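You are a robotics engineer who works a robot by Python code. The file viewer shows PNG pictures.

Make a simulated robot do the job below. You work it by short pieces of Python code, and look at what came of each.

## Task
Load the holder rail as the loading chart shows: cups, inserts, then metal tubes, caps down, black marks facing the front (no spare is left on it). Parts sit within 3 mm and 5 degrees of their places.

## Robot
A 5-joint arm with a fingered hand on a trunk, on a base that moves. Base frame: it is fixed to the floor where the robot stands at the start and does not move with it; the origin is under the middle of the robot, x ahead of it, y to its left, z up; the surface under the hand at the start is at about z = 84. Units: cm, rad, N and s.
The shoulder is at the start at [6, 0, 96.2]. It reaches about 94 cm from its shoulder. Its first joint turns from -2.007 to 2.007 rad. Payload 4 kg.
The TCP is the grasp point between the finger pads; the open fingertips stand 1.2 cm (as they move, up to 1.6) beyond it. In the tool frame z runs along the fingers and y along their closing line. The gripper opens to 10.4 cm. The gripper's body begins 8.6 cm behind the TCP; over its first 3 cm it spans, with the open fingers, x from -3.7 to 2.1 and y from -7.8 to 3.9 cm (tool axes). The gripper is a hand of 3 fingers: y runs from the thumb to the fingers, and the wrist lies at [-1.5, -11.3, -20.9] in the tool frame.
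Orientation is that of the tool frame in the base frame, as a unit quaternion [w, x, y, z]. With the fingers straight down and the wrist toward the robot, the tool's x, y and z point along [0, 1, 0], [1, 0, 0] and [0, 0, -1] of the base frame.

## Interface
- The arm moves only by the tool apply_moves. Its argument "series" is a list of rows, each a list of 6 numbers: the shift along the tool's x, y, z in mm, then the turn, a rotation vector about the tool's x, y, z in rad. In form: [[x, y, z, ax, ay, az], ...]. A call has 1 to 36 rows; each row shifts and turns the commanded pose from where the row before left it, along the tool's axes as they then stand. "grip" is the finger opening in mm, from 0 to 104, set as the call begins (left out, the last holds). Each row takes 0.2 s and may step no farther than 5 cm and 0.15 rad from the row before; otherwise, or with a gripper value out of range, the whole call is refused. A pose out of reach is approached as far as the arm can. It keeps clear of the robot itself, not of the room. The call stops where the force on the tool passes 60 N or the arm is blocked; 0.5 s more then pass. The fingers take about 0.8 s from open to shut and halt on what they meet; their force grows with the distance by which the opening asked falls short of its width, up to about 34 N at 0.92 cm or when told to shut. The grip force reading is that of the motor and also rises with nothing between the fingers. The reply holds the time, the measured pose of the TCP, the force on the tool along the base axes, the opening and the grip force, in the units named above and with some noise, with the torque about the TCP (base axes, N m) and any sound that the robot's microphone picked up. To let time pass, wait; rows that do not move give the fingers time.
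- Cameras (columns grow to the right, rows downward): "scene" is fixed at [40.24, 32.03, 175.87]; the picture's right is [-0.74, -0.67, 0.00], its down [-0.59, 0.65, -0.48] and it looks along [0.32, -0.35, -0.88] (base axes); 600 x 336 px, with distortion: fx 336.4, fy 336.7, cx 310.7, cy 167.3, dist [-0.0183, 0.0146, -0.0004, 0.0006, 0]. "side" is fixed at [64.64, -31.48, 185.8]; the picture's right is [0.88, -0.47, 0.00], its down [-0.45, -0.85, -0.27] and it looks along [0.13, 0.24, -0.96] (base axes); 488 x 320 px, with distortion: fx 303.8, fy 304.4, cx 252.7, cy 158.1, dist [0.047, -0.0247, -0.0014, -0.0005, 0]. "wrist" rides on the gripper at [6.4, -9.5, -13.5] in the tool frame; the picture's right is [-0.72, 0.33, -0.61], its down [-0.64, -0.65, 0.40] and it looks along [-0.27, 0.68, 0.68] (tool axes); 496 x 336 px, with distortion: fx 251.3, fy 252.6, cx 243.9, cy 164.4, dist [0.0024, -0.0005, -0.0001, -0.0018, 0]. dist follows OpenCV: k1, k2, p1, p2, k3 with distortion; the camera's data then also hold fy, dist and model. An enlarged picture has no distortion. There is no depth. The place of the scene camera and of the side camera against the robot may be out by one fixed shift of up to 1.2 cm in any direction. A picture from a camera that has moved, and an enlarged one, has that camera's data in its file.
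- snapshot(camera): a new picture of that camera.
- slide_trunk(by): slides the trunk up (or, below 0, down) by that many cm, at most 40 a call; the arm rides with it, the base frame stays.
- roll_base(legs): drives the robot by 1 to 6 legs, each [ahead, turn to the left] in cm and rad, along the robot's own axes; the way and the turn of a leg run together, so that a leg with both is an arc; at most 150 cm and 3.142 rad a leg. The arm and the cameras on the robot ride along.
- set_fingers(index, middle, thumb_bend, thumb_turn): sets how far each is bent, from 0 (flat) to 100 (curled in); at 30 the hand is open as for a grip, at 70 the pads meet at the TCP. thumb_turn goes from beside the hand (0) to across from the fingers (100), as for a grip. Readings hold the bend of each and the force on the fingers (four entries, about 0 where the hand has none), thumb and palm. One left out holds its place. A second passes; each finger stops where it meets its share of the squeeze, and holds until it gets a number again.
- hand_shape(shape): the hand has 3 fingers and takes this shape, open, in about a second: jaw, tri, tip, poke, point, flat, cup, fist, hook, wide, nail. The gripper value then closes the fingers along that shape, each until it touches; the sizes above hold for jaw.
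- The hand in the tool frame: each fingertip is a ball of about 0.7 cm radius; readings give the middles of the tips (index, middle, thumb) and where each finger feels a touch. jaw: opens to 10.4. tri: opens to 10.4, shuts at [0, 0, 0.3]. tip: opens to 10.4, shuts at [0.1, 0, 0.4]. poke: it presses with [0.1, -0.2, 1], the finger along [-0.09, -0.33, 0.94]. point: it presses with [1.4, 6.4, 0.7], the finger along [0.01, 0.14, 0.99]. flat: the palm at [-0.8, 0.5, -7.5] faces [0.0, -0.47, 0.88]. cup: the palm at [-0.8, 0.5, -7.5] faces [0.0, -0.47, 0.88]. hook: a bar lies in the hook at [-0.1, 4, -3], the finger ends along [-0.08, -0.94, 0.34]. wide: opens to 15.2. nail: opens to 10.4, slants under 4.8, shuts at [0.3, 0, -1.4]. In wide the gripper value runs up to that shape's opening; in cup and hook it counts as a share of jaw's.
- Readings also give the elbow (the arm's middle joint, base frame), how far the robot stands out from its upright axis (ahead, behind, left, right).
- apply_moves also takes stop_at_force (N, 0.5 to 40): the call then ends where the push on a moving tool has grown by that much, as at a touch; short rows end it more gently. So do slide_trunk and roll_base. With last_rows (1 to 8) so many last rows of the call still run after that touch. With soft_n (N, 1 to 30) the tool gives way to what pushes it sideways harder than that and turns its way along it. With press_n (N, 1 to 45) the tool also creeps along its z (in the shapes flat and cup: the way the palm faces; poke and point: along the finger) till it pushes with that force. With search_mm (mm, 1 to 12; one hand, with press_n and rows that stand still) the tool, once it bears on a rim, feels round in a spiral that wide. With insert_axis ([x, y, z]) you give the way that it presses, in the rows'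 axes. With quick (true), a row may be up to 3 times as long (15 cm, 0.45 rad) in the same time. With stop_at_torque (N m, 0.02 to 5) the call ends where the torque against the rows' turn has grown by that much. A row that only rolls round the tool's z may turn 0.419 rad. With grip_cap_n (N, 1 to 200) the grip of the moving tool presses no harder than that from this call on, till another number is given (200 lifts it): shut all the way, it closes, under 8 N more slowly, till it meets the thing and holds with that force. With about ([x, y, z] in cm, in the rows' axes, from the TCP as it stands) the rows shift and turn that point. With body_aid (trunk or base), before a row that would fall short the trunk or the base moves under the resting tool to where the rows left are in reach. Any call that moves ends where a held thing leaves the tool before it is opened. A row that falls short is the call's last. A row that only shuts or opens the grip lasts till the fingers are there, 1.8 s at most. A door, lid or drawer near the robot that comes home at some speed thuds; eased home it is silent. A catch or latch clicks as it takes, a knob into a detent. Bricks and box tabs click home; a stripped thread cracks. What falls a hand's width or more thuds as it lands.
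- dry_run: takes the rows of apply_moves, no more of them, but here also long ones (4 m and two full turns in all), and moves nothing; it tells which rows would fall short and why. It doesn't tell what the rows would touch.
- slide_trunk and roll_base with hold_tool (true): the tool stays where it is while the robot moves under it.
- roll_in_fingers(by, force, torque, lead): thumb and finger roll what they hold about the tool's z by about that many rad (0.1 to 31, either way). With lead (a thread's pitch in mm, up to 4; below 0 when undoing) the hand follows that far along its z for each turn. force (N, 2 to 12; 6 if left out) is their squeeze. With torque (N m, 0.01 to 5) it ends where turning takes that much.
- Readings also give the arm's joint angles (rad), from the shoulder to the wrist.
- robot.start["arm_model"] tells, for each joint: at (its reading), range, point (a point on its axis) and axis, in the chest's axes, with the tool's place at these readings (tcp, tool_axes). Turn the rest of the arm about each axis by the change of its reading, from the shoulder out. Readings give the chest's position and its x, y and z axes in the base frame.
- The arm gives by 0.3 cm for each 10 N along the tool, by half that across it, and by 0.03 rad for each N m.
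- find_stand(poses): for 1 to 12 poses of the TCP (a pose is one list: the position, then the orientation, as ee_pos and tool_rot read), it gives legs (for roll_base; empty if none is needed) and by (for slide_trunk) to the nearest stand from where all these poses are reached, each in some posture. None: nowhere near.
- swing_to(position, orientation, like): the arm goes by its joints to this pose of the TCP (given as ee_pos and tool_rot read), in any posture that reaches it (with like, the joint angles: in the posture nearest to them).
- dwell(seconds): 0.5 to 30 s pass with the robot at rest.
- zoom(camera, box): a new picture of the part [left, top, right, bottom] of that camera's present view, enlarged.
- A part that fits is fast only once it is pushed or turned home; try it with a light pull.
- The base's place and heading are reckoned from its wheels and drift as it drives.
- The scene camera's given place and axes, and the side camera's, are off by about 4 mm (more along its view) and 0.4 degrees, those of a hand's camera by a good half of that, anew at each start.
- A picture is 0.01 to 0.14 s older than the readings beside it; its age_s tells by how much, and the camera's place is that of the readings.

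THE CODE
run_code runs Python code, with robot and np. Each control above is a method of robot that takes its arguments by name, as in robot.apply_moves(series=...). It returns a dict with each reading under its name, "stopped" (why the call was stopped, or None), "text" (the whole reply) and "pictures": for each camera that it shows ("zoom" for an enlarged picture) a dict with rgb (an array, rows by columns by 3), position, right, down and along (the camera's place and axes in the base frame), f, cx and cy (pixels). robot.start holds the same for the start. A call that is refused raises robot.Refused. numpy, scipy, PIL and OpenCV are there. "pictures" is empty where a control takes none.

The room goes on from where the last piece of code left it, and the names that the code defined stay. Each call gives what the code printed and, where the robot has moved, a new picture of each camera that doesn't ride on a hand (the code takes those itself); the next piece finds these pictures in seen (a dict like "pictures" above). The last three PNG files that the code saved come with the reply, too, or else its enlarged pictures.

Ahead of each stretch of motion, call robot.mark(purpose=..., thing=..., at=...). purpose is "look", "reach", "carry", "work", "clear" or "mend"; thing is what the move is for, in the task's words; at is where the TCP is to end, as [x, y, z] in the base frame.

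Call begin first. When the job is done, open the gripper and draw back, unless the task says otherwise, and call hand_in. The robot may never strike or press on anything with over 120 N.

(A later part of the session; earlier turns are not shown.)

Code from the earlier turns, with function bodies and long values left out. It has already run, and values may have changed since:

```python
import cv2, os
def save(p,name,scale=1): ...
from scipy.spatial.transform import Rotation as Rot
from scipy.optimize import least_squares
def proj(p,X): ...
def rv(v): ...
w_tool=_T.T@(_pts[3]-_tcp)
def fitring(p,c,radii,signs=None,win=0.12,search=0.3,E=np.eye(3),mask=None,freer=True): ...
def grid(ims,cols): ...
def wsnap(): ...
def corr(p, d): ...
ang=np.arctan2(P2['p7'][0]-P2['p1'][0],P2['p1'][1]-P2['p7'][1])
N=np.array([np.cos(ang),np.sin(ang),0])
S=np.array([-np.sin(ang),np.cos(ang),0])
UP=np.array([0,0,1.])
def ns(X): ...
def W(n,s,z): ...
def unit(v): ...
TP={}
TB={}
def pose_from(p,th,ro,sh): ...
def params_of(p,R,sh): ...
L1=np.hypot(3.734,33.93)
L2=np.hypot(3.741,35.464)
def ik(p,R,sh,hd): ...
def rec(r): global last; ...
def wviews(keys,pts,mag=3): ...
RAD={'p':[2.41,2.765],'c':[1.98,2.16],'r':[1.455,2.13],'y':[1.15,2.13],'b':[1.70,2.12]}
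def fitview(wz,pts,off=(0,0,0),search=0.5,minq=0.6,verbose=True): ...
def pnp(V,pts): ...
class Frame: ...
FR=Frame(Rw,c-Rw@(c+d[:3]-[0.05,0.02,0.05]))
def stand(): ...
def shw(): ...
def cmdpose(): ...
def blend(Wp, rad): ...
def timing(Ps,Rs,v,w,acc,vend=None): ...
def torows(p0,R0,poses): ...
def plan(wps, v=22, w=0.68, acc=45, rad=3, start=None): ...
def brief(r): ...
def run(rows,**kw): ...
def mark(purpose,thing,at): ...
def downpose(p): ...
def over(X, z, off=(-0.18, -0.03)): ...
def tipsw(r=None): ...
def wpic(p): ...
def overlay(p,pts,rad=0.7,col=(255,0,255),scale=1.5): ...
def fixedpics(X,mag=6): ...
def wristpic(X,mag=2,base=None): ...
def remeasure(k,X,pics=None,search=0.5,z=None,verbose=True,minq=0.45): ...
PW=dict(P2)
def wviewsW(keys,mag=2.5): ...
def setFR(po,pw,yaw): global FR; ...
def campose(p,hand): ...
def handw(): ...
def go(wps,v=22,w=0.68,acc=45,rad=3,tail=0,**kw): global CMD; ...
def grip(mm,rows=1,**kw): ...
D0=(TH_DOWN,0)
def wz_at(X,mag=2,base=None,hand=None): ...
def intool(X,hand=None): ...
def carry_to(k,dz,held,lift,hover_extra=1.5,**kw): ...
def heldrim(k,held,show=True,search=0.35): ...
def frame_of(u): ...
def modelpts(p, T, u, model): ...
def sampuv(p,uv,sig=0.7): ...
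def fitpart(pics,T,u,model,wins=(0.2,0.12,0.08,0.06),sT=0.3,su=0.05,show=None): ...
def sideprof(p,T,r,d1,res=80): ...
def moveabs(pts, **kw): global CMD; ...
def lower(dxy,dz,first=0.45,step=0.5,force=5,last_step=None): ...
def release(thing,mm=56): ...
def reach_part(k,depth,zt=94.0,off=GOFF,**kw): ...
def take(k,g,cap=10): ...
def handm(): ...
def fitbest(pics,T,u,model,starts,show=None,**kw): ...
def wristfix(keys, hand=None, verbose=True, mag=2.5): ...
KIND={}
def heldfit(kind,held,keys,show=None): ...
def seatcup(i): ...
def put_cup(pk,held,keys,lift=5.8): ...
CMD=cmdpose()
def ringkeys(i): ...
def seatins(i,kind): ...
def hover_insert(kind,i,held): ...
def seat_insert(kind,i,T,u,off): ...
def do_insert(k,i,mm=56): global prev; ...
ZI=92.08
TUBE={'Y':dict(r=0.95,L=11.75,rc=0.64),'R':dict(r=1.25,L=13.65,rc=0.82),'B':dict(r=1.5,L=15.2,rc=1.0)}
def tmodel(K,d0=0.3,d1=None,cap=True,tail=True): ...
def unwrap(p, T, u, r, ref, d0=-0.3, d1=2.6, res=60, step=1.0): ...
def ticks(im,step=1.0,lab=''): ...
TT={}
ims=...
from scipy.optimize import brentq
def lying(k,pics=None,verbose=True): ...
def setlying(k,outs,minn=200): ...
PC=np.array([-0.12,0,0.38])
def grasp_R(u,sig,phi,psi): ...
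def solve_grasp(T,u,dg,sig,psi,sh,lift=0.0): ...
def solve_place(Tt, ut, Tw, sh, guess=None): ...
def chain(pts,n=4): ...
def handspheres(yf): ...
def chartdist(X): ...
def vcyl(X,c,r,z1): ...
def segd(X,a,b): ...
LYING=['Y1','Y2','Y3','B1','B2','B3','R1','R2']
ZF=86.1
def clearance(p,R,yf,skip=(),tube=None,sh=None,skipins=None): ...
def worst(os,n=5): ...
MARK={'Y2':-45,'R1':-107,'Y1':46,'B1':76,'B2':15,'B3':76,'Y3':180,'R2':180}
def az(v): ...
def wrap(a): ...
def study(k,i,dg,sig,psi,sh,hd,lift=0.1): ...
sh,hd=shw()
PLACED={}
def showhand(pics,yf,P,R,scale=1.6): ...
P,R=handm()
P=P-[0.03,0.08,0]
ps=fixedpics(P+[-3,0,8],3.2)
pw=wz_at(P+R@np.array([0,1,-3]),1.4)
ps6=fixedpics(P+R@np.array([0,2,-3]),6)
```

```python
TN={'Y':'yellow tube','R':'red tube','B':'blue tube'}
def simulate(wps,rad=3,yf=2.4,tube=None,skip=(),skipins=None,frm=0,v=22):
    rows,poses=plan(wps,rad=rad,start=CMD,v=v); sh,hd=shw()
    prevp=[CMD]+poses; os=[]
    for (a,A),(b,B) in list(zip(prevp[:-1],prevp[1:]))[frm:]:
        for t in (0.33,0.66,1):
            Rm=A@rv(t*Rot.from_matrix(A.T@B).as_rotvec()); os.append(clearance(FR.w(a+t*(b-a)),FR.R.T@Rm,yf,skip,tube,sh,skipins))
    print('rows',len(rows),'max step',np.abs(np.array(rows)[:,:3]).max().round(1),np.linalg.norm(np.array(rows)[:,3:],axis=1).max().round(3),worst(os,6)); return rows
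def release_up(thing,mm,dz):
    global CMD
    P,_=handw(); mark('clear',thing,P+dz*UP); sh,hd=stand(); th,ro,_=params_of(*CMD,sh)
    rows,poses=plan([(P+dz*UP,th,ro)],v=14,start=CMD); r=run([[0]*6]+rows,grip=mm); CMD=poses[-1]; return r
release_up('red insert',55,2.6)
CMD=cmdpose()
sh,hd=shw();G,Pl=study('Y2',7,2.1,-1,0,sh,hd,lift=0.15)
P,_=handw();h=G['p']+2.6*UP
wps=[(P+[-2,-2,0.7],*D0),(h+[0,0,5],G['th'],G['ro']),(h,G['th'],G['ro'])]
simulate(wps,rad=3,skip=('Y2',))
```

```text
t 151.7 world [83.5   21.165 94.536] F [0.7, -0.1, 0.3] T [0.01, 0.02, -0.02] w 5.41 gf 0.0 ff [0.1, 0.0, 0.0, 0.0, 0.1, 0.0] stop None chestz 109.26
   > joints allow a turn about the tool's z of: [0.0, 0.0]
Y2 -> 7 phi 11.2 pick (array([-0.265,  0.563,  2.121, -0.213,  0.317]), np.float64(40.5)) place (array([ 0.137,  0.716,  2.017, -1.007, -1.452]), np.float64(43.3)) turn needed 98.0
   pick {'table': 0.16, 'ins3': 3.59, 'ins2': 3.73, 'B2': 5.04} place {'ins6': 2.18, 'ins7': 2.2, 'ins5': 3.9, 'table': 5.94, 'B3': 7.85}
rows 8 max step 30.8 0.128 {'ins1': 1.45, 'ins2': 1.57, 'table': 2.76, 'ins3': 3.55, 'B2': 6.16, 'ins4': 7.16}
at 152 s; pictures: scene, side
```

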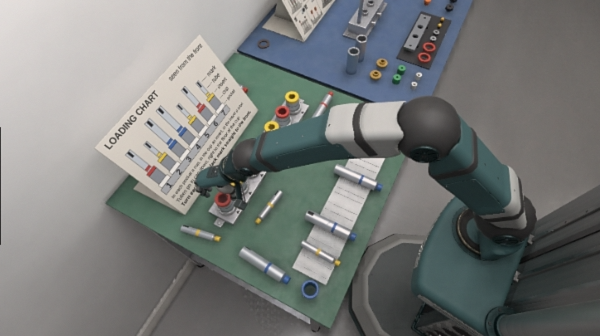

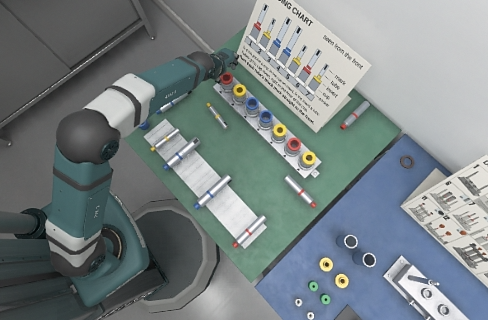

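```python
mark('reach','yellow tube',G['p'])
go(wps,rad=3,grip=34)
def measins(i,kind,ps=None):
    X=np.r_[PW.get('i%d'%i,PW['c%d'%i])[:2],ZI];ps=ps or fixedpics(X-[0,0,1]);good=[]
    for p in ps:
        try: c,rr,q=fitring(p,X,RAD[kind],signs=[1,-1],search=0.25,freer=False)
        except Exception: continue
        if q>0.55: good.append(c)
    if good: PW['i%d'%i]=np.mean(good,0);KIND['i%d'%i]=kind
    print('insert',i,kind,[(c-PW['p%d'%i])[:2] for c in good])
KINDS={1:'r',2:'y',3:'b',4:'b',5:'y',6:'r',7:'y'}
for i in KINDS: measins(i,KINDS[i])
def check_lying(k,show=None):
    # where the tube lies against the hand, from the wrist camera (shift of the hand, true - commanded)
    K=k[0];T,u=TT[k]['T'],TT[k]['u']; dm=FR.w(last['ee_pos'])-handw()[0]-np.array([0.03,0.1,0.03])
    pw=corr(wz_at(T-5.5*u,1.35),np.r_[dm,0,0,0])
    T2,u2,n_=fitbest([pw],T,u,tmodel(K),[np.zeros(3),0.2*np.cross(UP,u),-0.2*np.cross(UP,u),0.2*u,-0.2*u],wins=(0.25,0.15,0.08,0.05),su=0.03,sT=0.2,show=show)
    g=T2-2.1*u2-(T-2.1*u); print(k,'wrist sees shift along/side/up',np.array([g@u,g@np.cross(UP,u),g[2]]),'turn',u2-u,n_,'meas-cmd',dm)
    return g,dm,n_
sh_=[];g_,dm,n_=check_lying('Y2',sh_);lying('Y2')
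print(wristfix(['i1','i2','i3','i4','i5','i6','i7']))
save(grid(sh_+[q_['rgb'] for q_ in fixedpics(G['p'],4)],2),'a.png')
```

```text
t 153.7 world [75.675  9.617 88.036] F [0.1, 0.7, 0.4] T [0.02, 0.01, 0.03] w 3.29 gf 0.0 ff [0.1, 0.1, 0.0, 0.0, 0.0, 0.1] stop None chestz 109.27
   > joints allow a turn about the tool's z of: [0.0, 0.0]
insert 1 r [array([-0.063, -0.026]), array([-0.076, -0.031])]
insert 2 y [array([0.112, 0.041]), array([0.107, 0.02 ])]
insert 3 b [array([-0.131,  0.069]), array([-0.141,  0.054])]
insert 4 b [array([-0.004,  0.089]), array([-0.001,  0.07 ])]
insert 5 y [array([-0.049, -0.032]), array([-0.042, -0.041])]
insert 6 r [array([-0.013, -0.093]), array([-0.023, -0.092])]
insert 7 y [array([ 0.103, -0.034]), array([ 0.091, -0.031])]
Y2 wrist sees shift along/side/up [ 0.173  0.131 -0.03 ] turn [ 0.015  0.003 -0.03 ] [253] meas-cmd [-0.012 -0.057 -0.08 ]
   Y2 [ 75.256 -12.847  84.94 ] -96.63 [276]
   Y2 [ 75.208 -12.932  84.94 ] -96.7 [147]
   ring i1 [0.118 0.005] 0.63
   ring i2 [0.111 0.011] 0.72
   ring i3 [0.126 0.013] 0.23
   ring i6 [ 0.131 -0.211] 0.05
(array([-0.079, -0.009, -0.103]), 2)
at 154 s; pictures: scene, side, a.png
```

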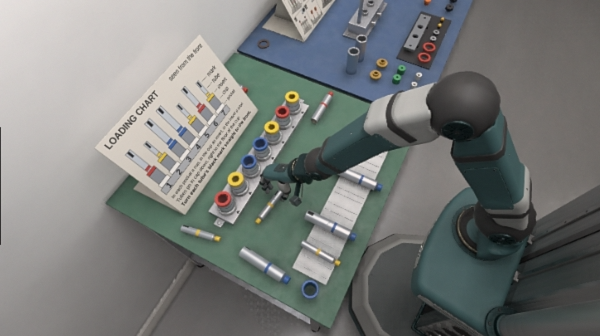

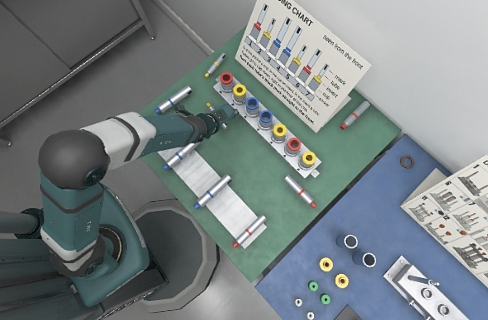

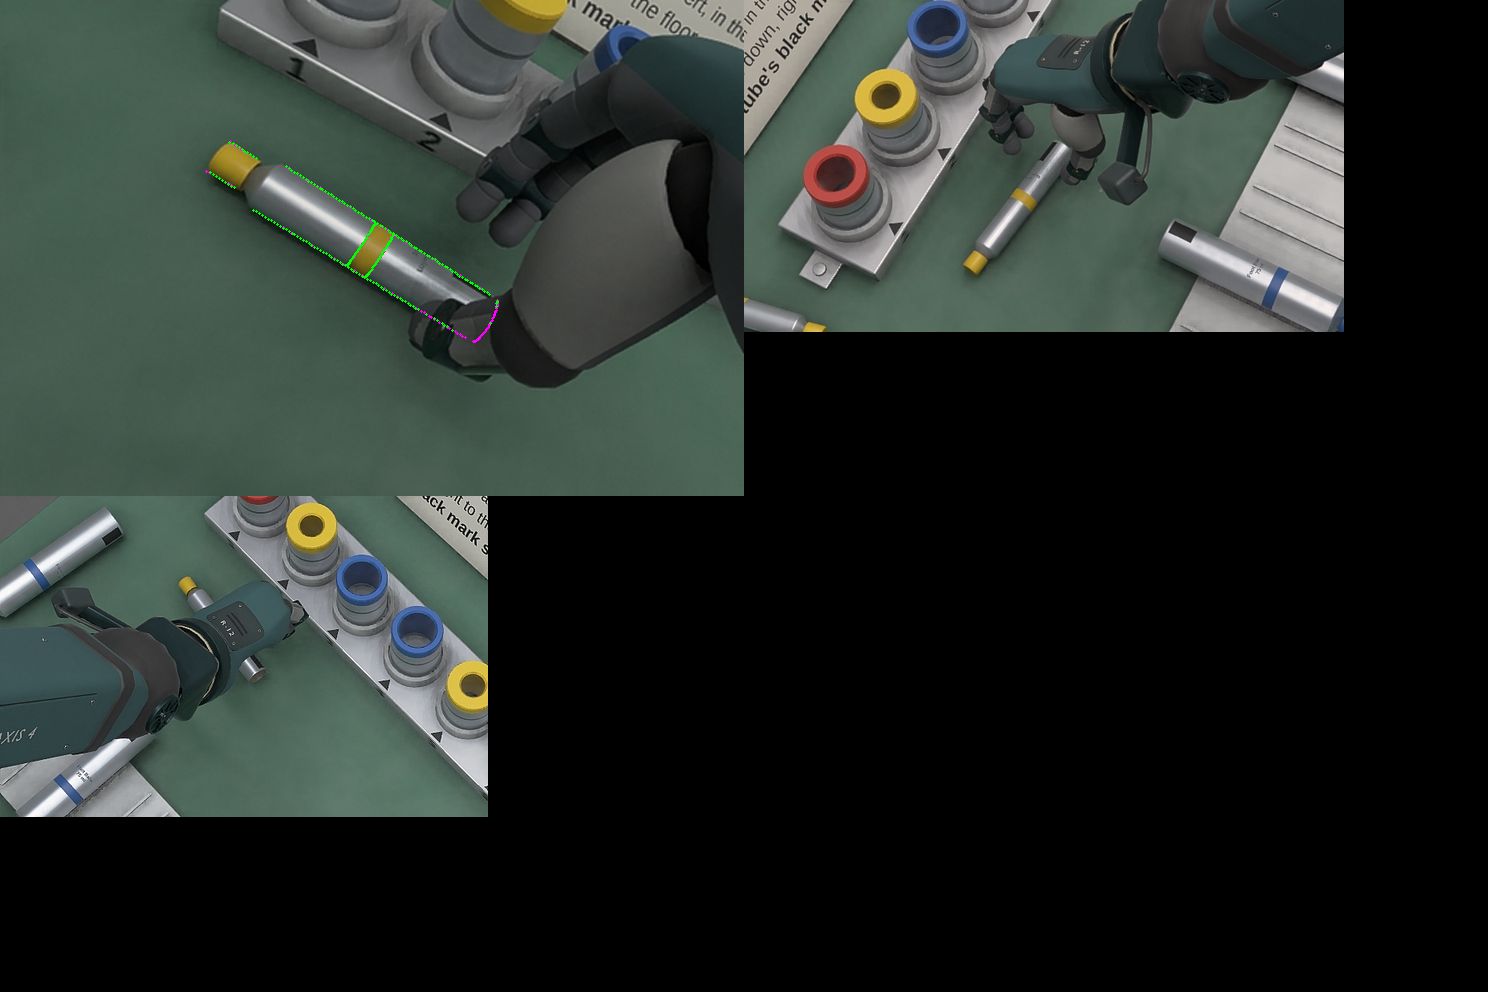

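```python
def descend_to(p,force=4):
    P,_=handw(); n=max(2,int(np.ceil(np.linalg.norm(p-P)/0.5)))
    return moveabs(list(np.linspace(P,p,n+1)[1:]),stop_at_force=force)
descend_to(G['p']+[0.08,0,0.06])
r=grip(0,rows=2,grip_cap_n=5);print(r['fingertips'])
def tubeinhand(K,Tt,ut,show=None,wide=False):
    P,R=handw();T=P+R@Tt;u=R@ut; pw=wz_at(T-5.5*u,1.35); yy=R[:,1]
    T2,u2,n_=fitbest([pw],T,u,tmodel(K,d0=3.5,tail=False),[np.zeros(3),0.2*yy,-0.2*yy,0.25*u,-0.25*u],wins=(0.5,0.3,0.15,0.08,0.05) if wide else (0.3,0.15,0.08,0.05),su=0.06,sT=0.25,show=show)
    return R.T@(T2-P),R.T@u2,n_
sh_=[];print(tubeinhand('Y',G['Tt'],G['ut'],sh_),G['Tt'],G['ut'])
save(grid(sh_+[cv2.resize(q_['rgb'],None,fx=1.4,fy=1.4) for q_ in fixedpics(G['p'],6)],2),'a.png')
```

```text
t 155.4 world [75.755  9.597 85.566] F [0.6, -0.6, -0.1] T [0.0, 0.01, 0.01] w 3.29 gf 0.1 ff [0.1, 0.0, 0.0, 0.0, 0.0, 0.1] stop None chestz 109.26
   > joints allow a turn about the tool's z of: [0.0, 0.0]
t 156.9 world [75.815  9.678 85.706] F [-0.7, -1.2, 3.0] T [0.0, 0.01, -0.06] w 0.94 gf 4.7 ff [4.8, 0.9, 0.0, 0.0, 5.9, 0.1] stop None chestz 109.27
   > mean force: [0.04, -0.1, 0.74]
   > touch: [[0.69, 0.47, 0.7], [-1.09, 0.41, 0.4], [0.01, -1.27, 0.6]]
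   > joints allow a turn about the tool's z of: [0.0, 0.0]
[[0.7, 0.88, 0.47], [-1.13, 1.12, 0.32], [-0.03, -1.79, 0.28]]
(array([-2.332, -0.329,  0.201]), array([-0.983,  0.003, -0.186]), [202]) [-2.209  0.     0.12 ] [-0.981  0.    -0.194]
at 157 s; pictures: scene, side, a.png
```

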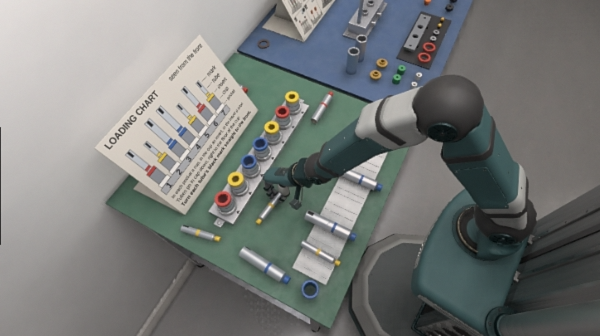

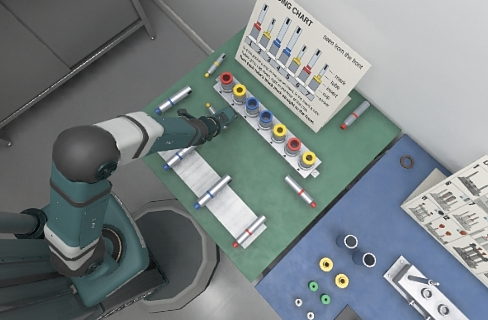

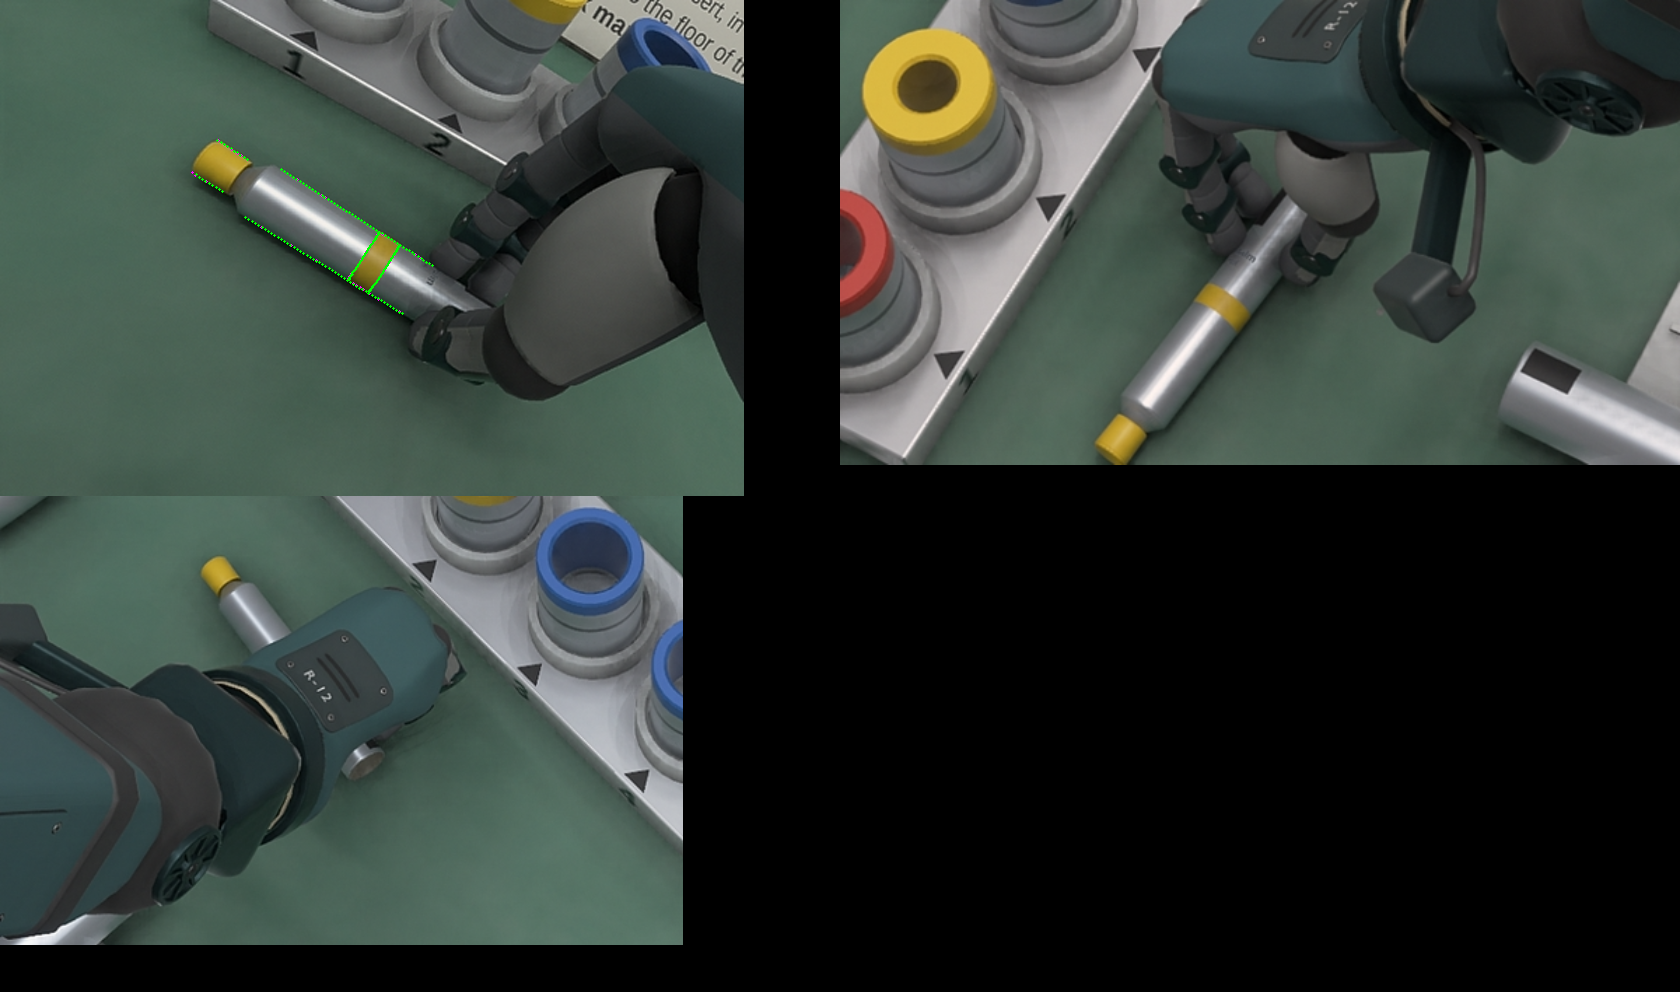

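```python
Tt,ut,_=tubeinhand('Y',G['Tt'],G['ut'])
def hoverplan(K,i,Tt,ut,gap=0.9):
    sh,hd=shw(); return solve_place(Tt,ut,np.r_[PW['i%d'%i][:2],ZI+gap+TUBE[K]['L']],sh)
Hv=hoverplan('Y',7,Tt,ut);P,_=handw()
wps=[(P+7*UP,G['th'],G['ro']),(Hv['p']+2.2*UP-1.0*N,Hv['th'],Hv['ro']),(Hv['p'],Hv['th'],Hv['ro'])]
LYING.remove('Y2')
rows=simulate(wps,rad=[4,2],yf=1.7,tube=(Tt,ut,'Y'),frm=2)
print(robot.dry_run(series=rows)['text'])
```

```text
rows 18 max step 38.2 0.133 {'held-ins7': 0.63, 'held-ins6': 1.23, 'held-ins5': 1.53, 'held-ins4': 3.04, 'ins3': 4.29, 'held-ins3': 4.67}
every row is in reach
fingertips at the last pose, as now bent (base frame): [[94.6, -17.2, 101.9], [94.9, -17.2, 103.6], [92.9, -19.3, 102.5]]
at 157 s; pictures: scene, side, 735_zoom.png
```

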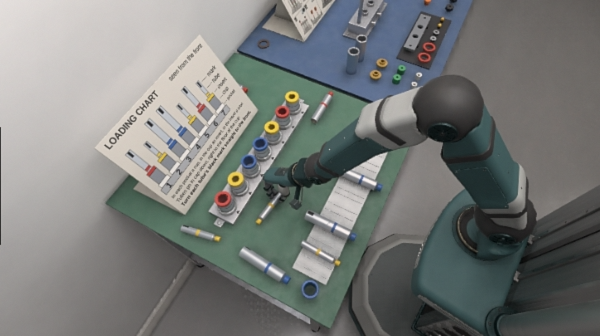

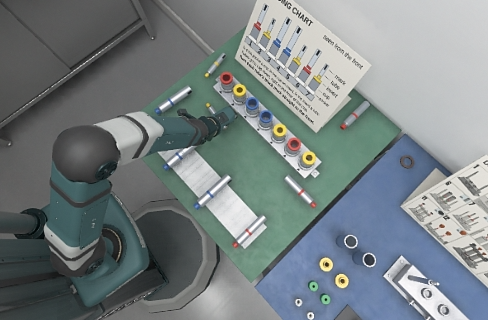

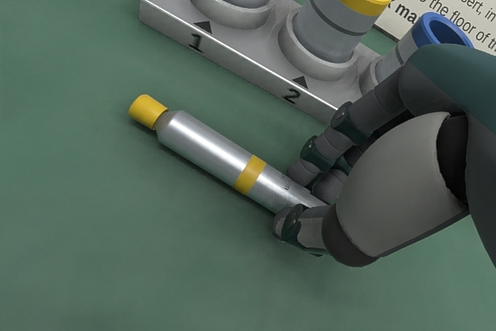

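```python
Hv=hoverplan('Y',7,Tt,ut,gap=1.1)
wps=[(P+8.5*UP,G['th'],G['ro']),(Hv['p']+2.8*UP-2.0*N,Hv['th'],Hv['ro']),(Hv['p'],Hv['th'],Hv['ro'])]
rows=simulate(wps,rad=[5,2.5],yf=1.7,tube=(Tt,ut,'Y'),frm=2)
mark('carry','yellow tube',Hv['p']-7*UP)
r=go(wps,rad=[5,2.5]);print(r['fingertips'],r['joint angles'])
sh_=[];Tt2,ut2,n_=tubeinhand('Y',Tt,ut,sh_,wide=True);print(Tt2,ut2,n_,Tt,ut)
P,R=handw();ps=fixedpics(P-4*UP,5)
save(grid(sh_+[cv2.resize(q_['rgb'],None,fx=1.4,fy=1.4) for q_ in ps+[wsnap()]],2),'a.png')
```

```text
rows 19 max step 39.7 0.129 {'held-ins7': 0.83, 'held-ins6': 2.35, 'held-ins5': 2.68, 'held-ins4': 3.89, 'ins3': 4.33, 'ins2': 4.69}
t 158.0 world [75.876  9.528 88.436] F [0.1, -0.5, -0.1] T [0.0, 0.0, 0.06] w 0.0 gf 0.8 ff [0.0, 0.1, 0.1, 0.0, 0.1, 0.0] stop stopped in row 4: the held thing left the tool; the commanded pose is now the measured one chestz 109.26
   > joints allow a turn about the tool's z of: [0.0, 0.0]
   > stopped in row 4: the held thing left the tool; the commanded pose is now the measured one
[[0.56, 0.29, 0.4], [-1.07, 0.57, 0.44], [-0.01, -0.95, 0.27]] [-0.265, 0.489, 0.0, 2.122, 0.0, -0.141, 0.318]
[-2.406 -0.189  0.531] [-0.955 -0.039 -0.296] [92] [-2.334 -0.323  0.208] [-0.982  0.003 -0.187]
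at 158 s; pictures: scene, side, a.png
```

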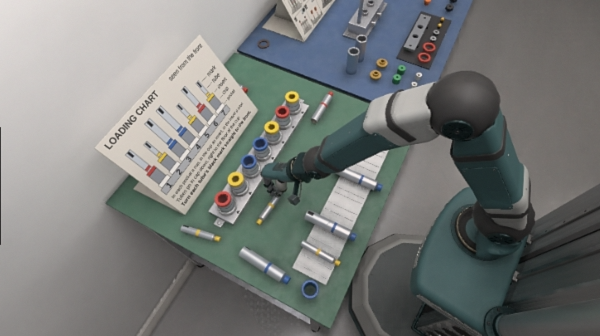

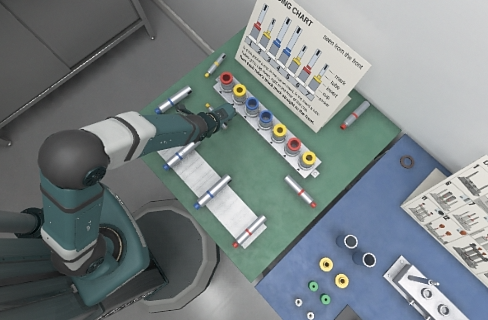

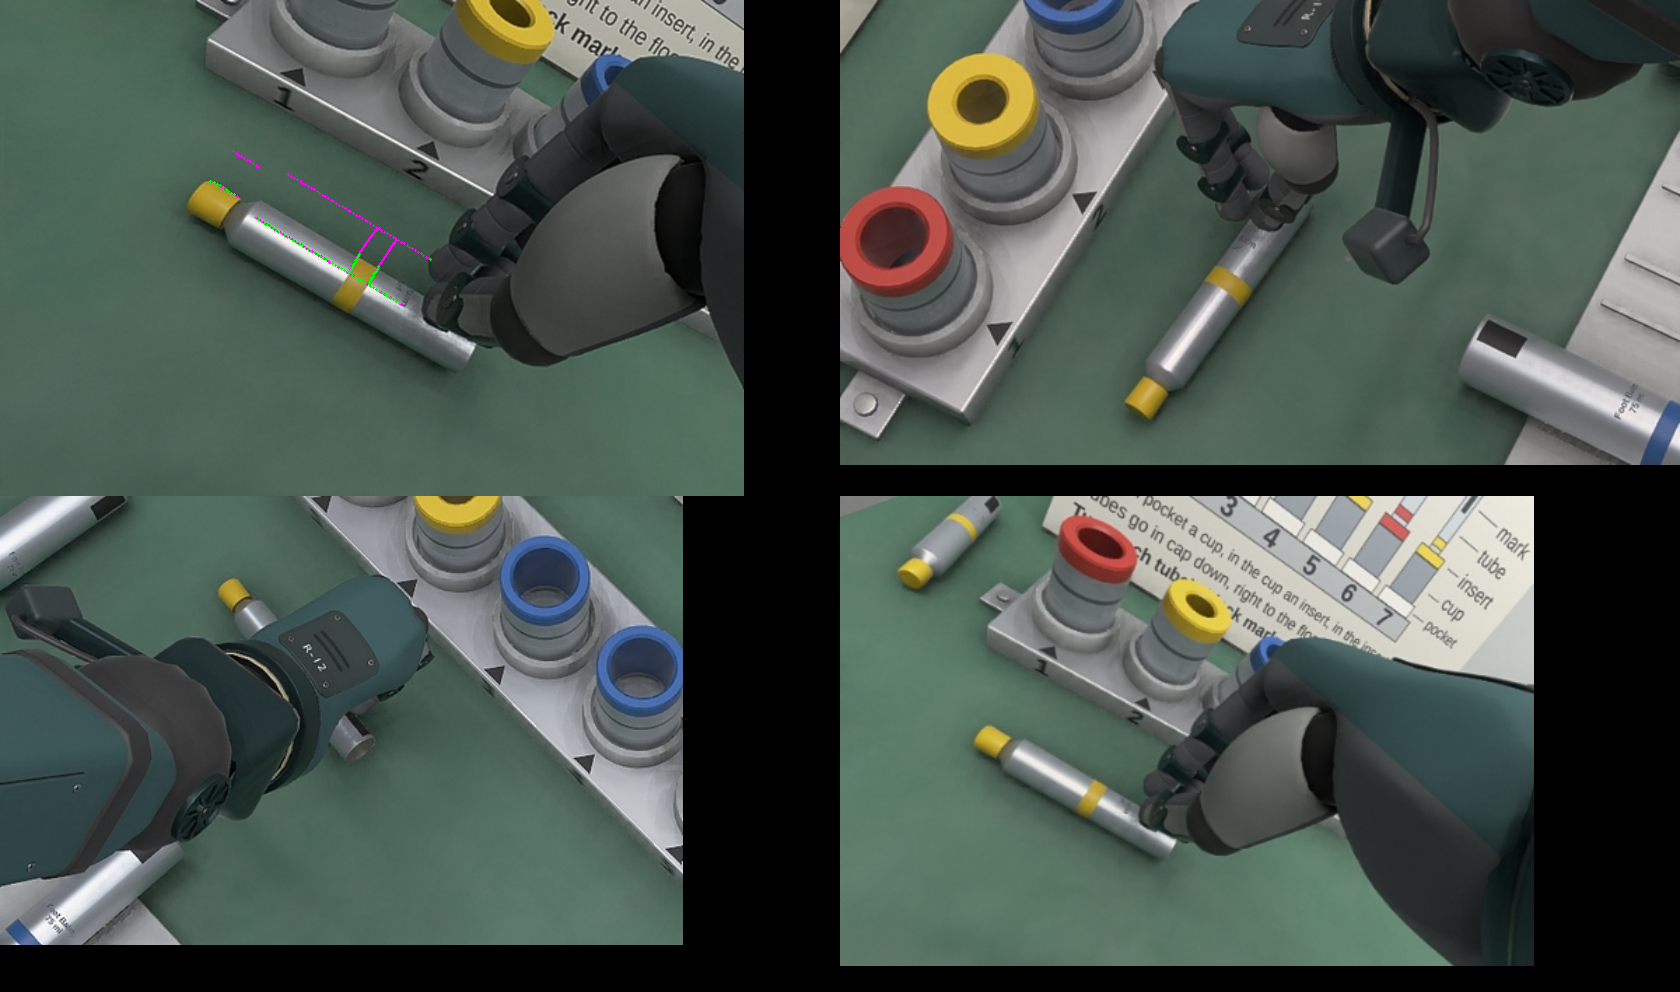

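```python
LYING.append('Y2')
sh_=[];g_,dm,n_=check_lying('Y2',sh_)
TT['Y2']['T']=TT['Y2']['T']-0.3*N
outs=lying('Y2');setlying('Y2',outs,minn=200)
g_,dm,n_=check_lying('Y2',sh_)
save(grid(sh_,2),'a.png')
```

```text
Y2 wrist sees shift along/side/up [ 0.256 -0.036 -0.212] turn [ 0.049  0.01  -0.056] [256] meas-cmd [ 0.112 -0.15   0.004]
   Y2 [ 75.131 -12.898  84.94 ] -95.11 [269]
   Y2 [ 75.052 -12.888  84.94 ] -95.43 [160]
Y2 wrist sees shift along/side/up [ 0.256  0.121 -0.168] turn [ 0.024  0.006 -0.053] [260] meas-cmd [ 0.112 -0.15   0.004]
at 158 s; pictures: a.png
```

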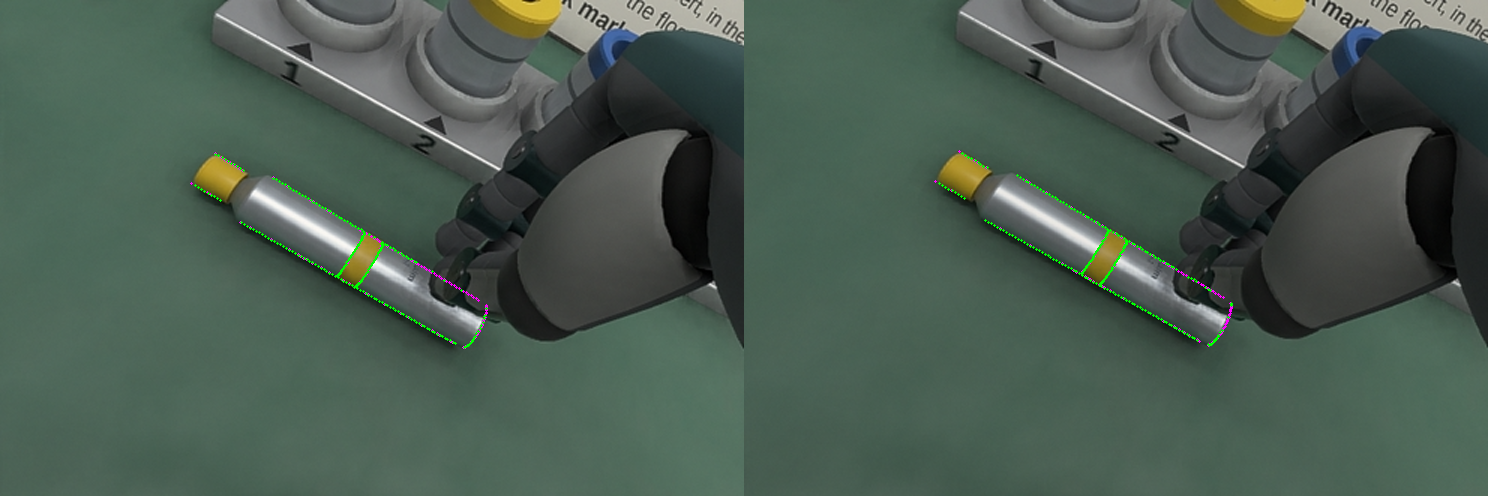

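```python
sh,hd=shw();G,Pl=study('Y2',7,2.1,-1,0,sh,hd,lift=0.0)
mark('mend','yellow tube',G['p'])
rows,poses=plan([(G['p']+1.1*UP,G['th'],G['ro'])],v=10,start=CMD)
run([[0]*6]+rows,grip=34);CMD=poses[-1]
print(last['fingertips']);lying('Y2')
P,_=handw()
r=moveabs(list(np.linspace(P,G['p']-0.45*UP,7)[1:]),stop_at_force=2.5);print(G['p'],handw()[0],r['fingertips'])
save(grid([cv2.resize(q_['rgb'],None,fx=1.4,fy=1.4) for q_ in fixedpics(G['p'],6)+[wz_at(G['p'],2.5)]],2),'a.png')
```

```text
Y2 -> 7 phi 10.1 pick (array([-0.268,  0.564,  2.121, -0.209,  0.288]), np.float64(40.4)) place (array([ 0.138,  0.727,  2.013, -1.029, -1.464]), np.float64(43.4)) turn needed 98.0
   pick {'table': 0.03, 'ins3': 3.73, 'ins2': 3.8, 'B2': 4.84} place {'ins6': 2.13, 'ins7': 2.19, 'ins5': 3.83, 'table': 5.65, 'B3': 7.9}
t 160.1 world [75.666  9.527 86.426] F [-0.4, 0.4, -0.3] T [-0.04, 0.01, 0.03] w 3.21 gf 0.1 ff [0.0, 0.0, 0.0, 0.0, 0.0, 0.1] stop None chestz 109.27
   > joints allow a turn about the tool's z of: [0.0, 0.0]
[[0.6, 2.46, 0.35], [-1.1, 2.42, 0.4], [0.01, -2.5, 0.28]]
   Y2 [ 75.127 -12.778  84.94 ] -95.24 [284]
   Y2 [ 75.08 -12.85  84.94] -95.29 [137]
t 161.9 world [75.656  9.487 85.306] F [0.7, -0.2, 2.6] T [0.0, -0.02, 0.01] w 3.24 gf 0.1 ff [0.1, 1.8, 0.0, 0.0, 0.0, 0.0] stop stopped in row 6: the force on the tool changed by as much as was asked; the commanded pose now lies on the row's line, as far along as the tool got chestz 109.26
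   > touch: [-, [-1.55, 2.14, 1.17], -]
   > joints allow a turn about the tool's z of: [0.0, 0.0]
   > stopped in row 6: the force on the tool changed by as much as was asked; the commanded pose now lies on the row's line, as far along as the tool got
[75.485  9.548 85.335] [75.47   9.509 85.283] [[0.6, 2.46, 0.35], [-1.1, 2.42, 0.4], [0.01, -2.5, 0.28]]
at 162 s; pictures: scene, side, a.png
```

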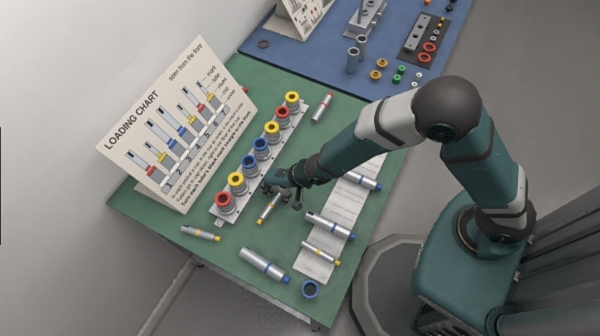

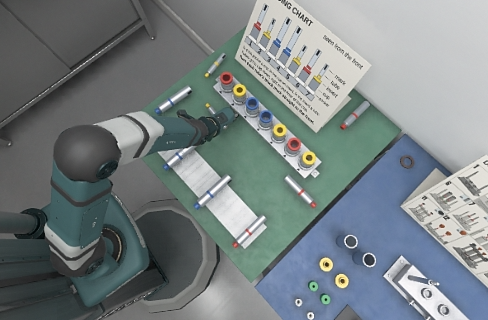

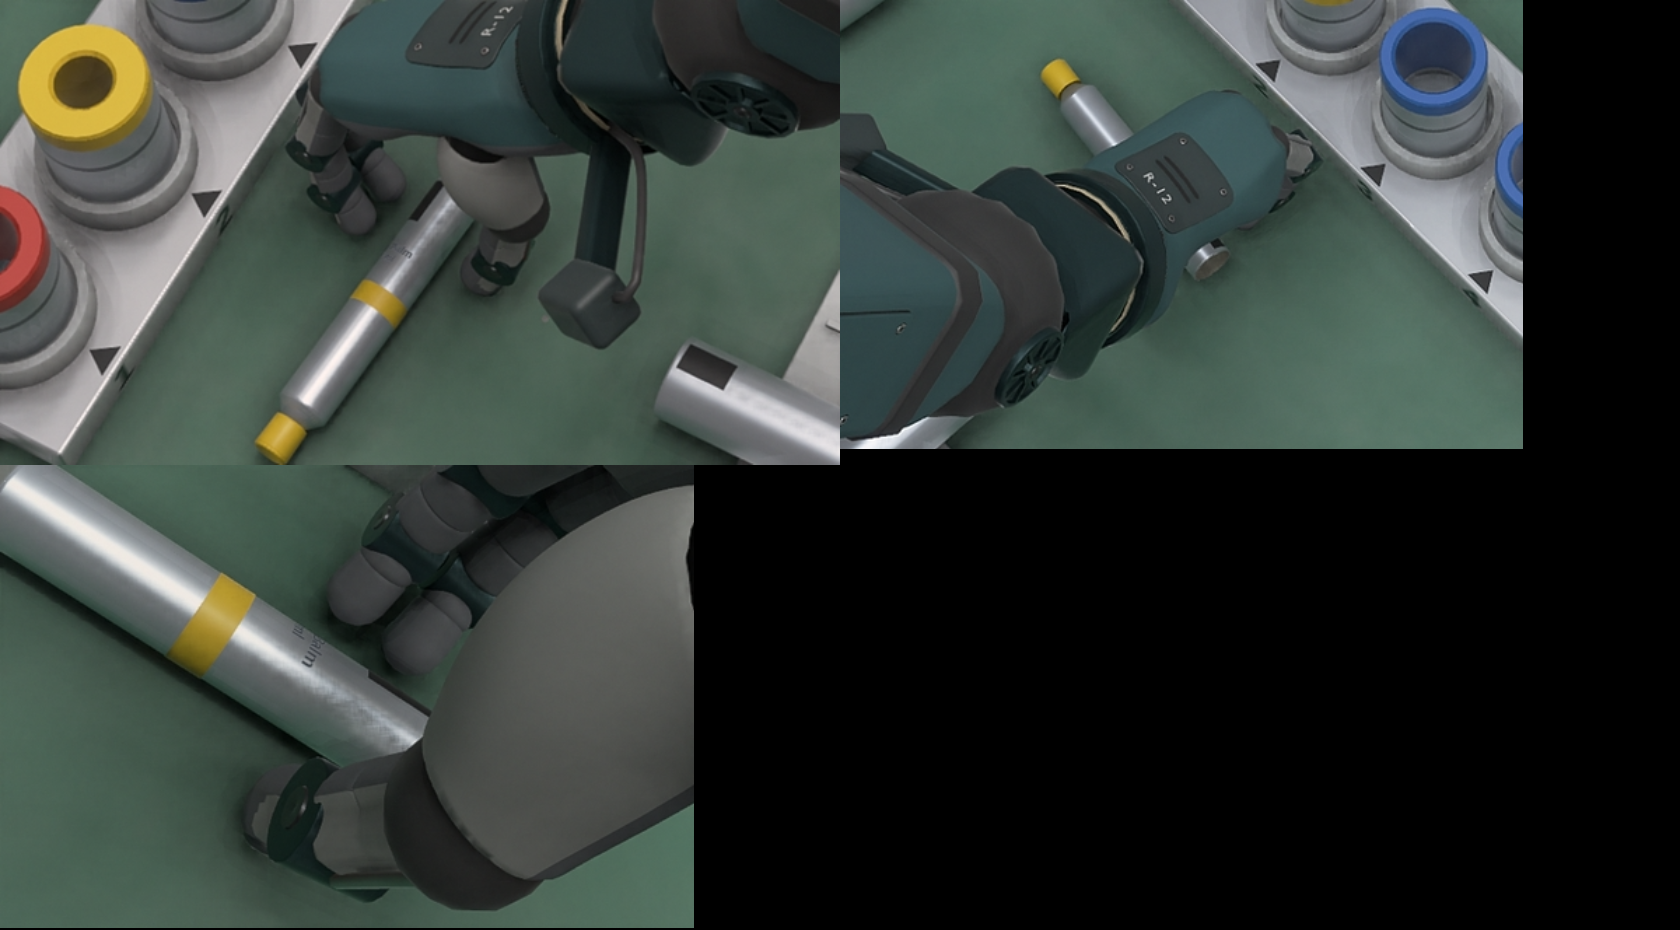

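```python
r=grip(0,rows=2,grip_cap_n=5);print(r['fingertips'])
sh_=[];print(tubeinhand('Y',G['Tt'],G['ut'],sh_),G['Tt'],G['ut'])
save(grid(sh_+[cv2.resize(q_['rgb'],None,fx=1.4,fy=1.4) for q_ in fixedpics(G['p'],6)+[wz_at(G['p'],3.5)]],2),'a.png')
```

```text
t 163.4 world [75.645  9.637 85.336] F [-0.3, 0.6, 1.3] T [0.0, -0.01, 0.02] w 1.38 gf 5.3 ff [2.9, 2.5, 0.0, 0.0, 4.4, 0.0] stop None chestz 109.27
   > mean force: [-0.01, -0.14, 0.68]
   > touch: [[0.62, 0.83, 0.41], [-1.25, 0.92, 0.64], [-0.01, -1.07, 0.29]]
   > joints allow a turn about the tool's z of: [0.0, 0.0]
[[0.55, 1.38, 0.44], [-1.14, 1.37, 0.4], [-0.01, -1.58, 0.27]]
(array([-2.285,  0.007, -0.081]), array([-0.986,  0.004, -0.165]), [202]) [-2.188 -0.     0.012] [-0.985  0.    -0.175]
at 163 s; pictures: scene, side, a.png
```

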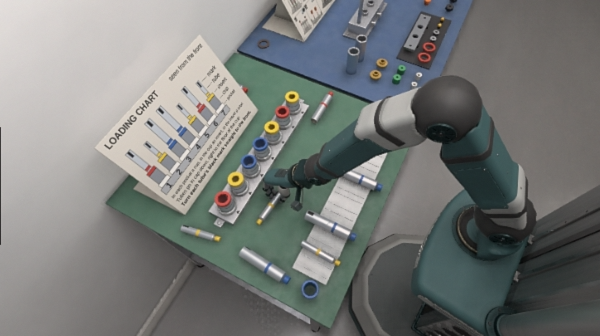

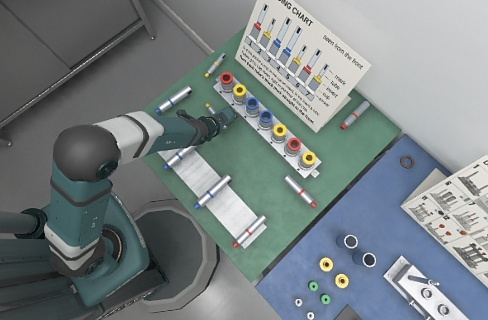

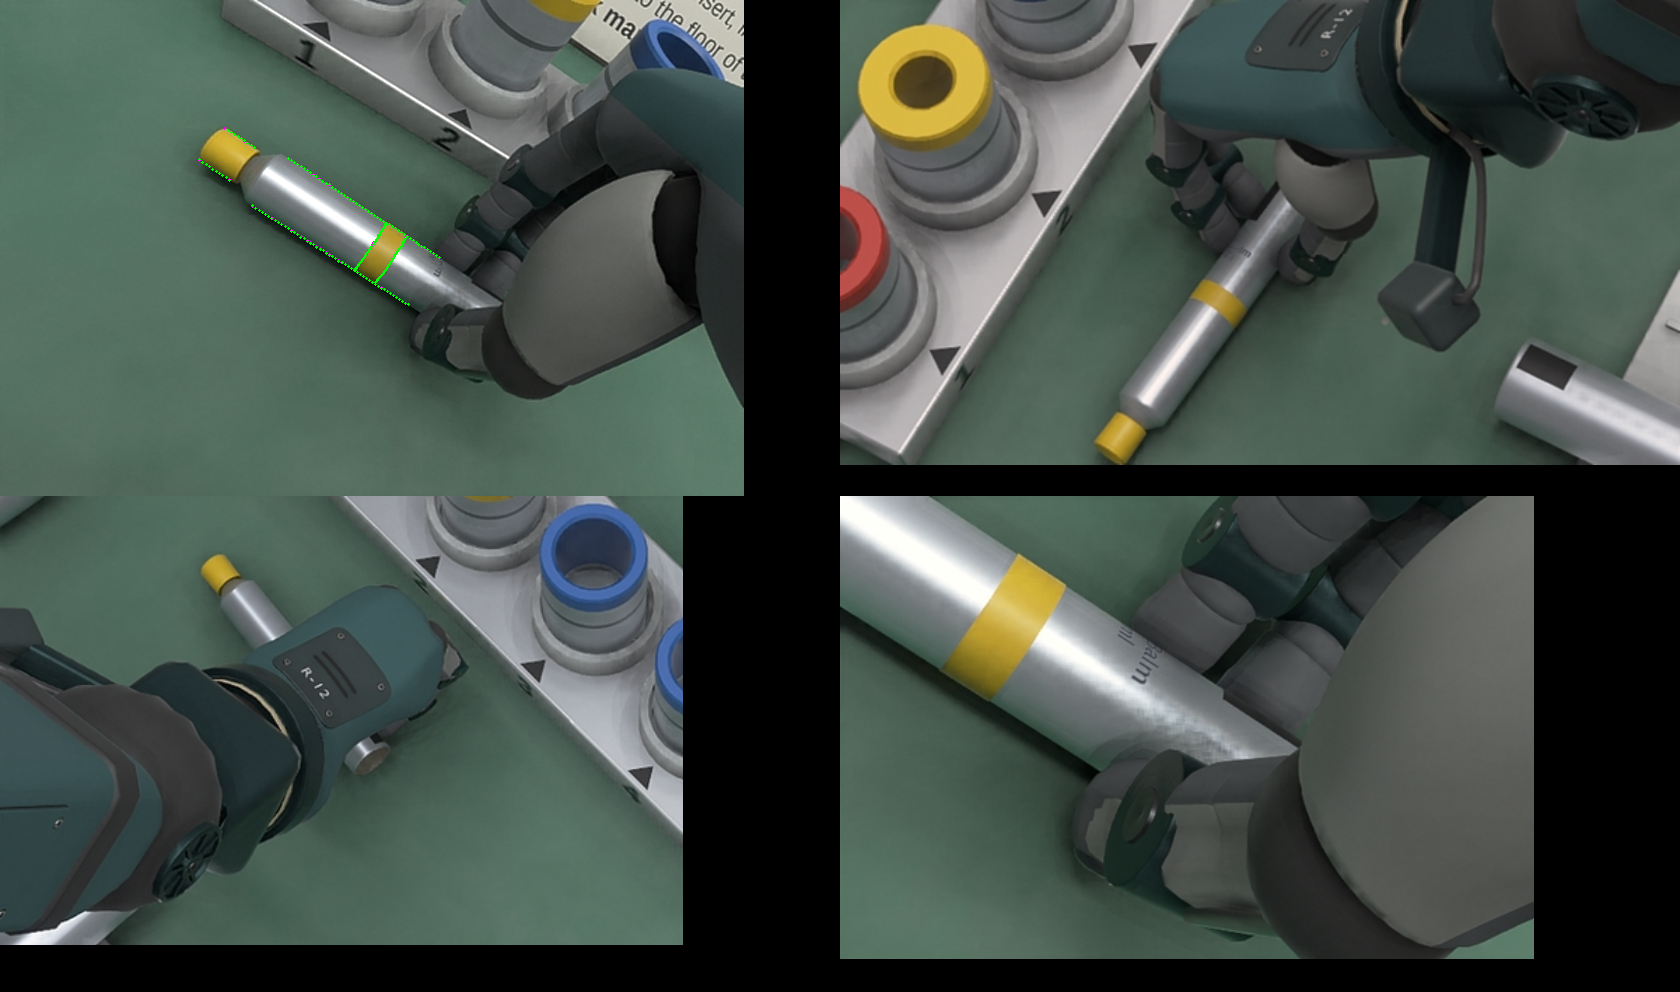

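```python
Tt,ut,_=tubeinhand('Y',G['Tt'],G['ut']);LYING.remove('Y2')
P,_=handw();Hv=hoverplan('Y',7,Tt,ut,gap=1.1)
wps=[(P+8.5*UP,G['th'],G['ro']),(Hv['p']+2.8*UP-2.0*N,Hv['th'],Hv['ro']),(Hv['p'],Hv['th'],Hv['ro'])]
rows=simulate(wps,rad=[5,2.5],yf=1.7,tube=(Tt,ut,'Y'),frm=2)
mark('carry','yellow tube',Hv['p']-7*UP)
r=go(wps,rad=[5,2.5]);print(r['fingertips'],r['joint angles'])
sh_=[];Tt2,ut2,n_=tubeinhand('Y',Tt,ut,sh_,wide=True);print(Tt2,ut2,n_,Tt,ut)
P,R=handw();ps=fixedpics(P-4*UP,5)
save(grid(sh_+[cv2.resize(q_['rgb'],None,fx=1.4,fy=1.4) for q_ in ps+[wsnap()]],2),'a.png')
```

```text
rows 19 max step 39.6 0.129 {'held-ins7': 0.83, 'held-ins6': 2.46, 'held-ins5': 2.83, 'held-ins4': 4.07, 'ins3': 4.46, 'ins2': 4.75}
t 167.7 world [ 93.992 -16.845 102.836] F [-0.1, 1.0, 0.6] T [-0.01, 0.02, 0.01] w 1.48 gf 5.4 ff [2.8, 1.8, 0.0, 0.0, 4.6, 0.1] stop None chestz 109.27
   > touch: [[0.57, 0.84, 0.44], [-1.11, 0.79, 0.41], [0.02, -1.02, 0.34]]
   > joints allow a turn about the tool's z of: [0.0, -0.175]
[[0.55, 1.38, 0.44], [-1.14, 1.37, 0.4], [-0.01, -1.58, 0.27]] [0.138, 0.553, 0.0, 2.04, 0.0, -0.892, -1.464]
[-2.322  0.06  -0.034] [-0.98  -0.004 -0.199] [200] [-2.282 -0.001 -0.091] [-0.986  0.005 -0.165]
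at 168 s; pictures: scene, side, a.png
```

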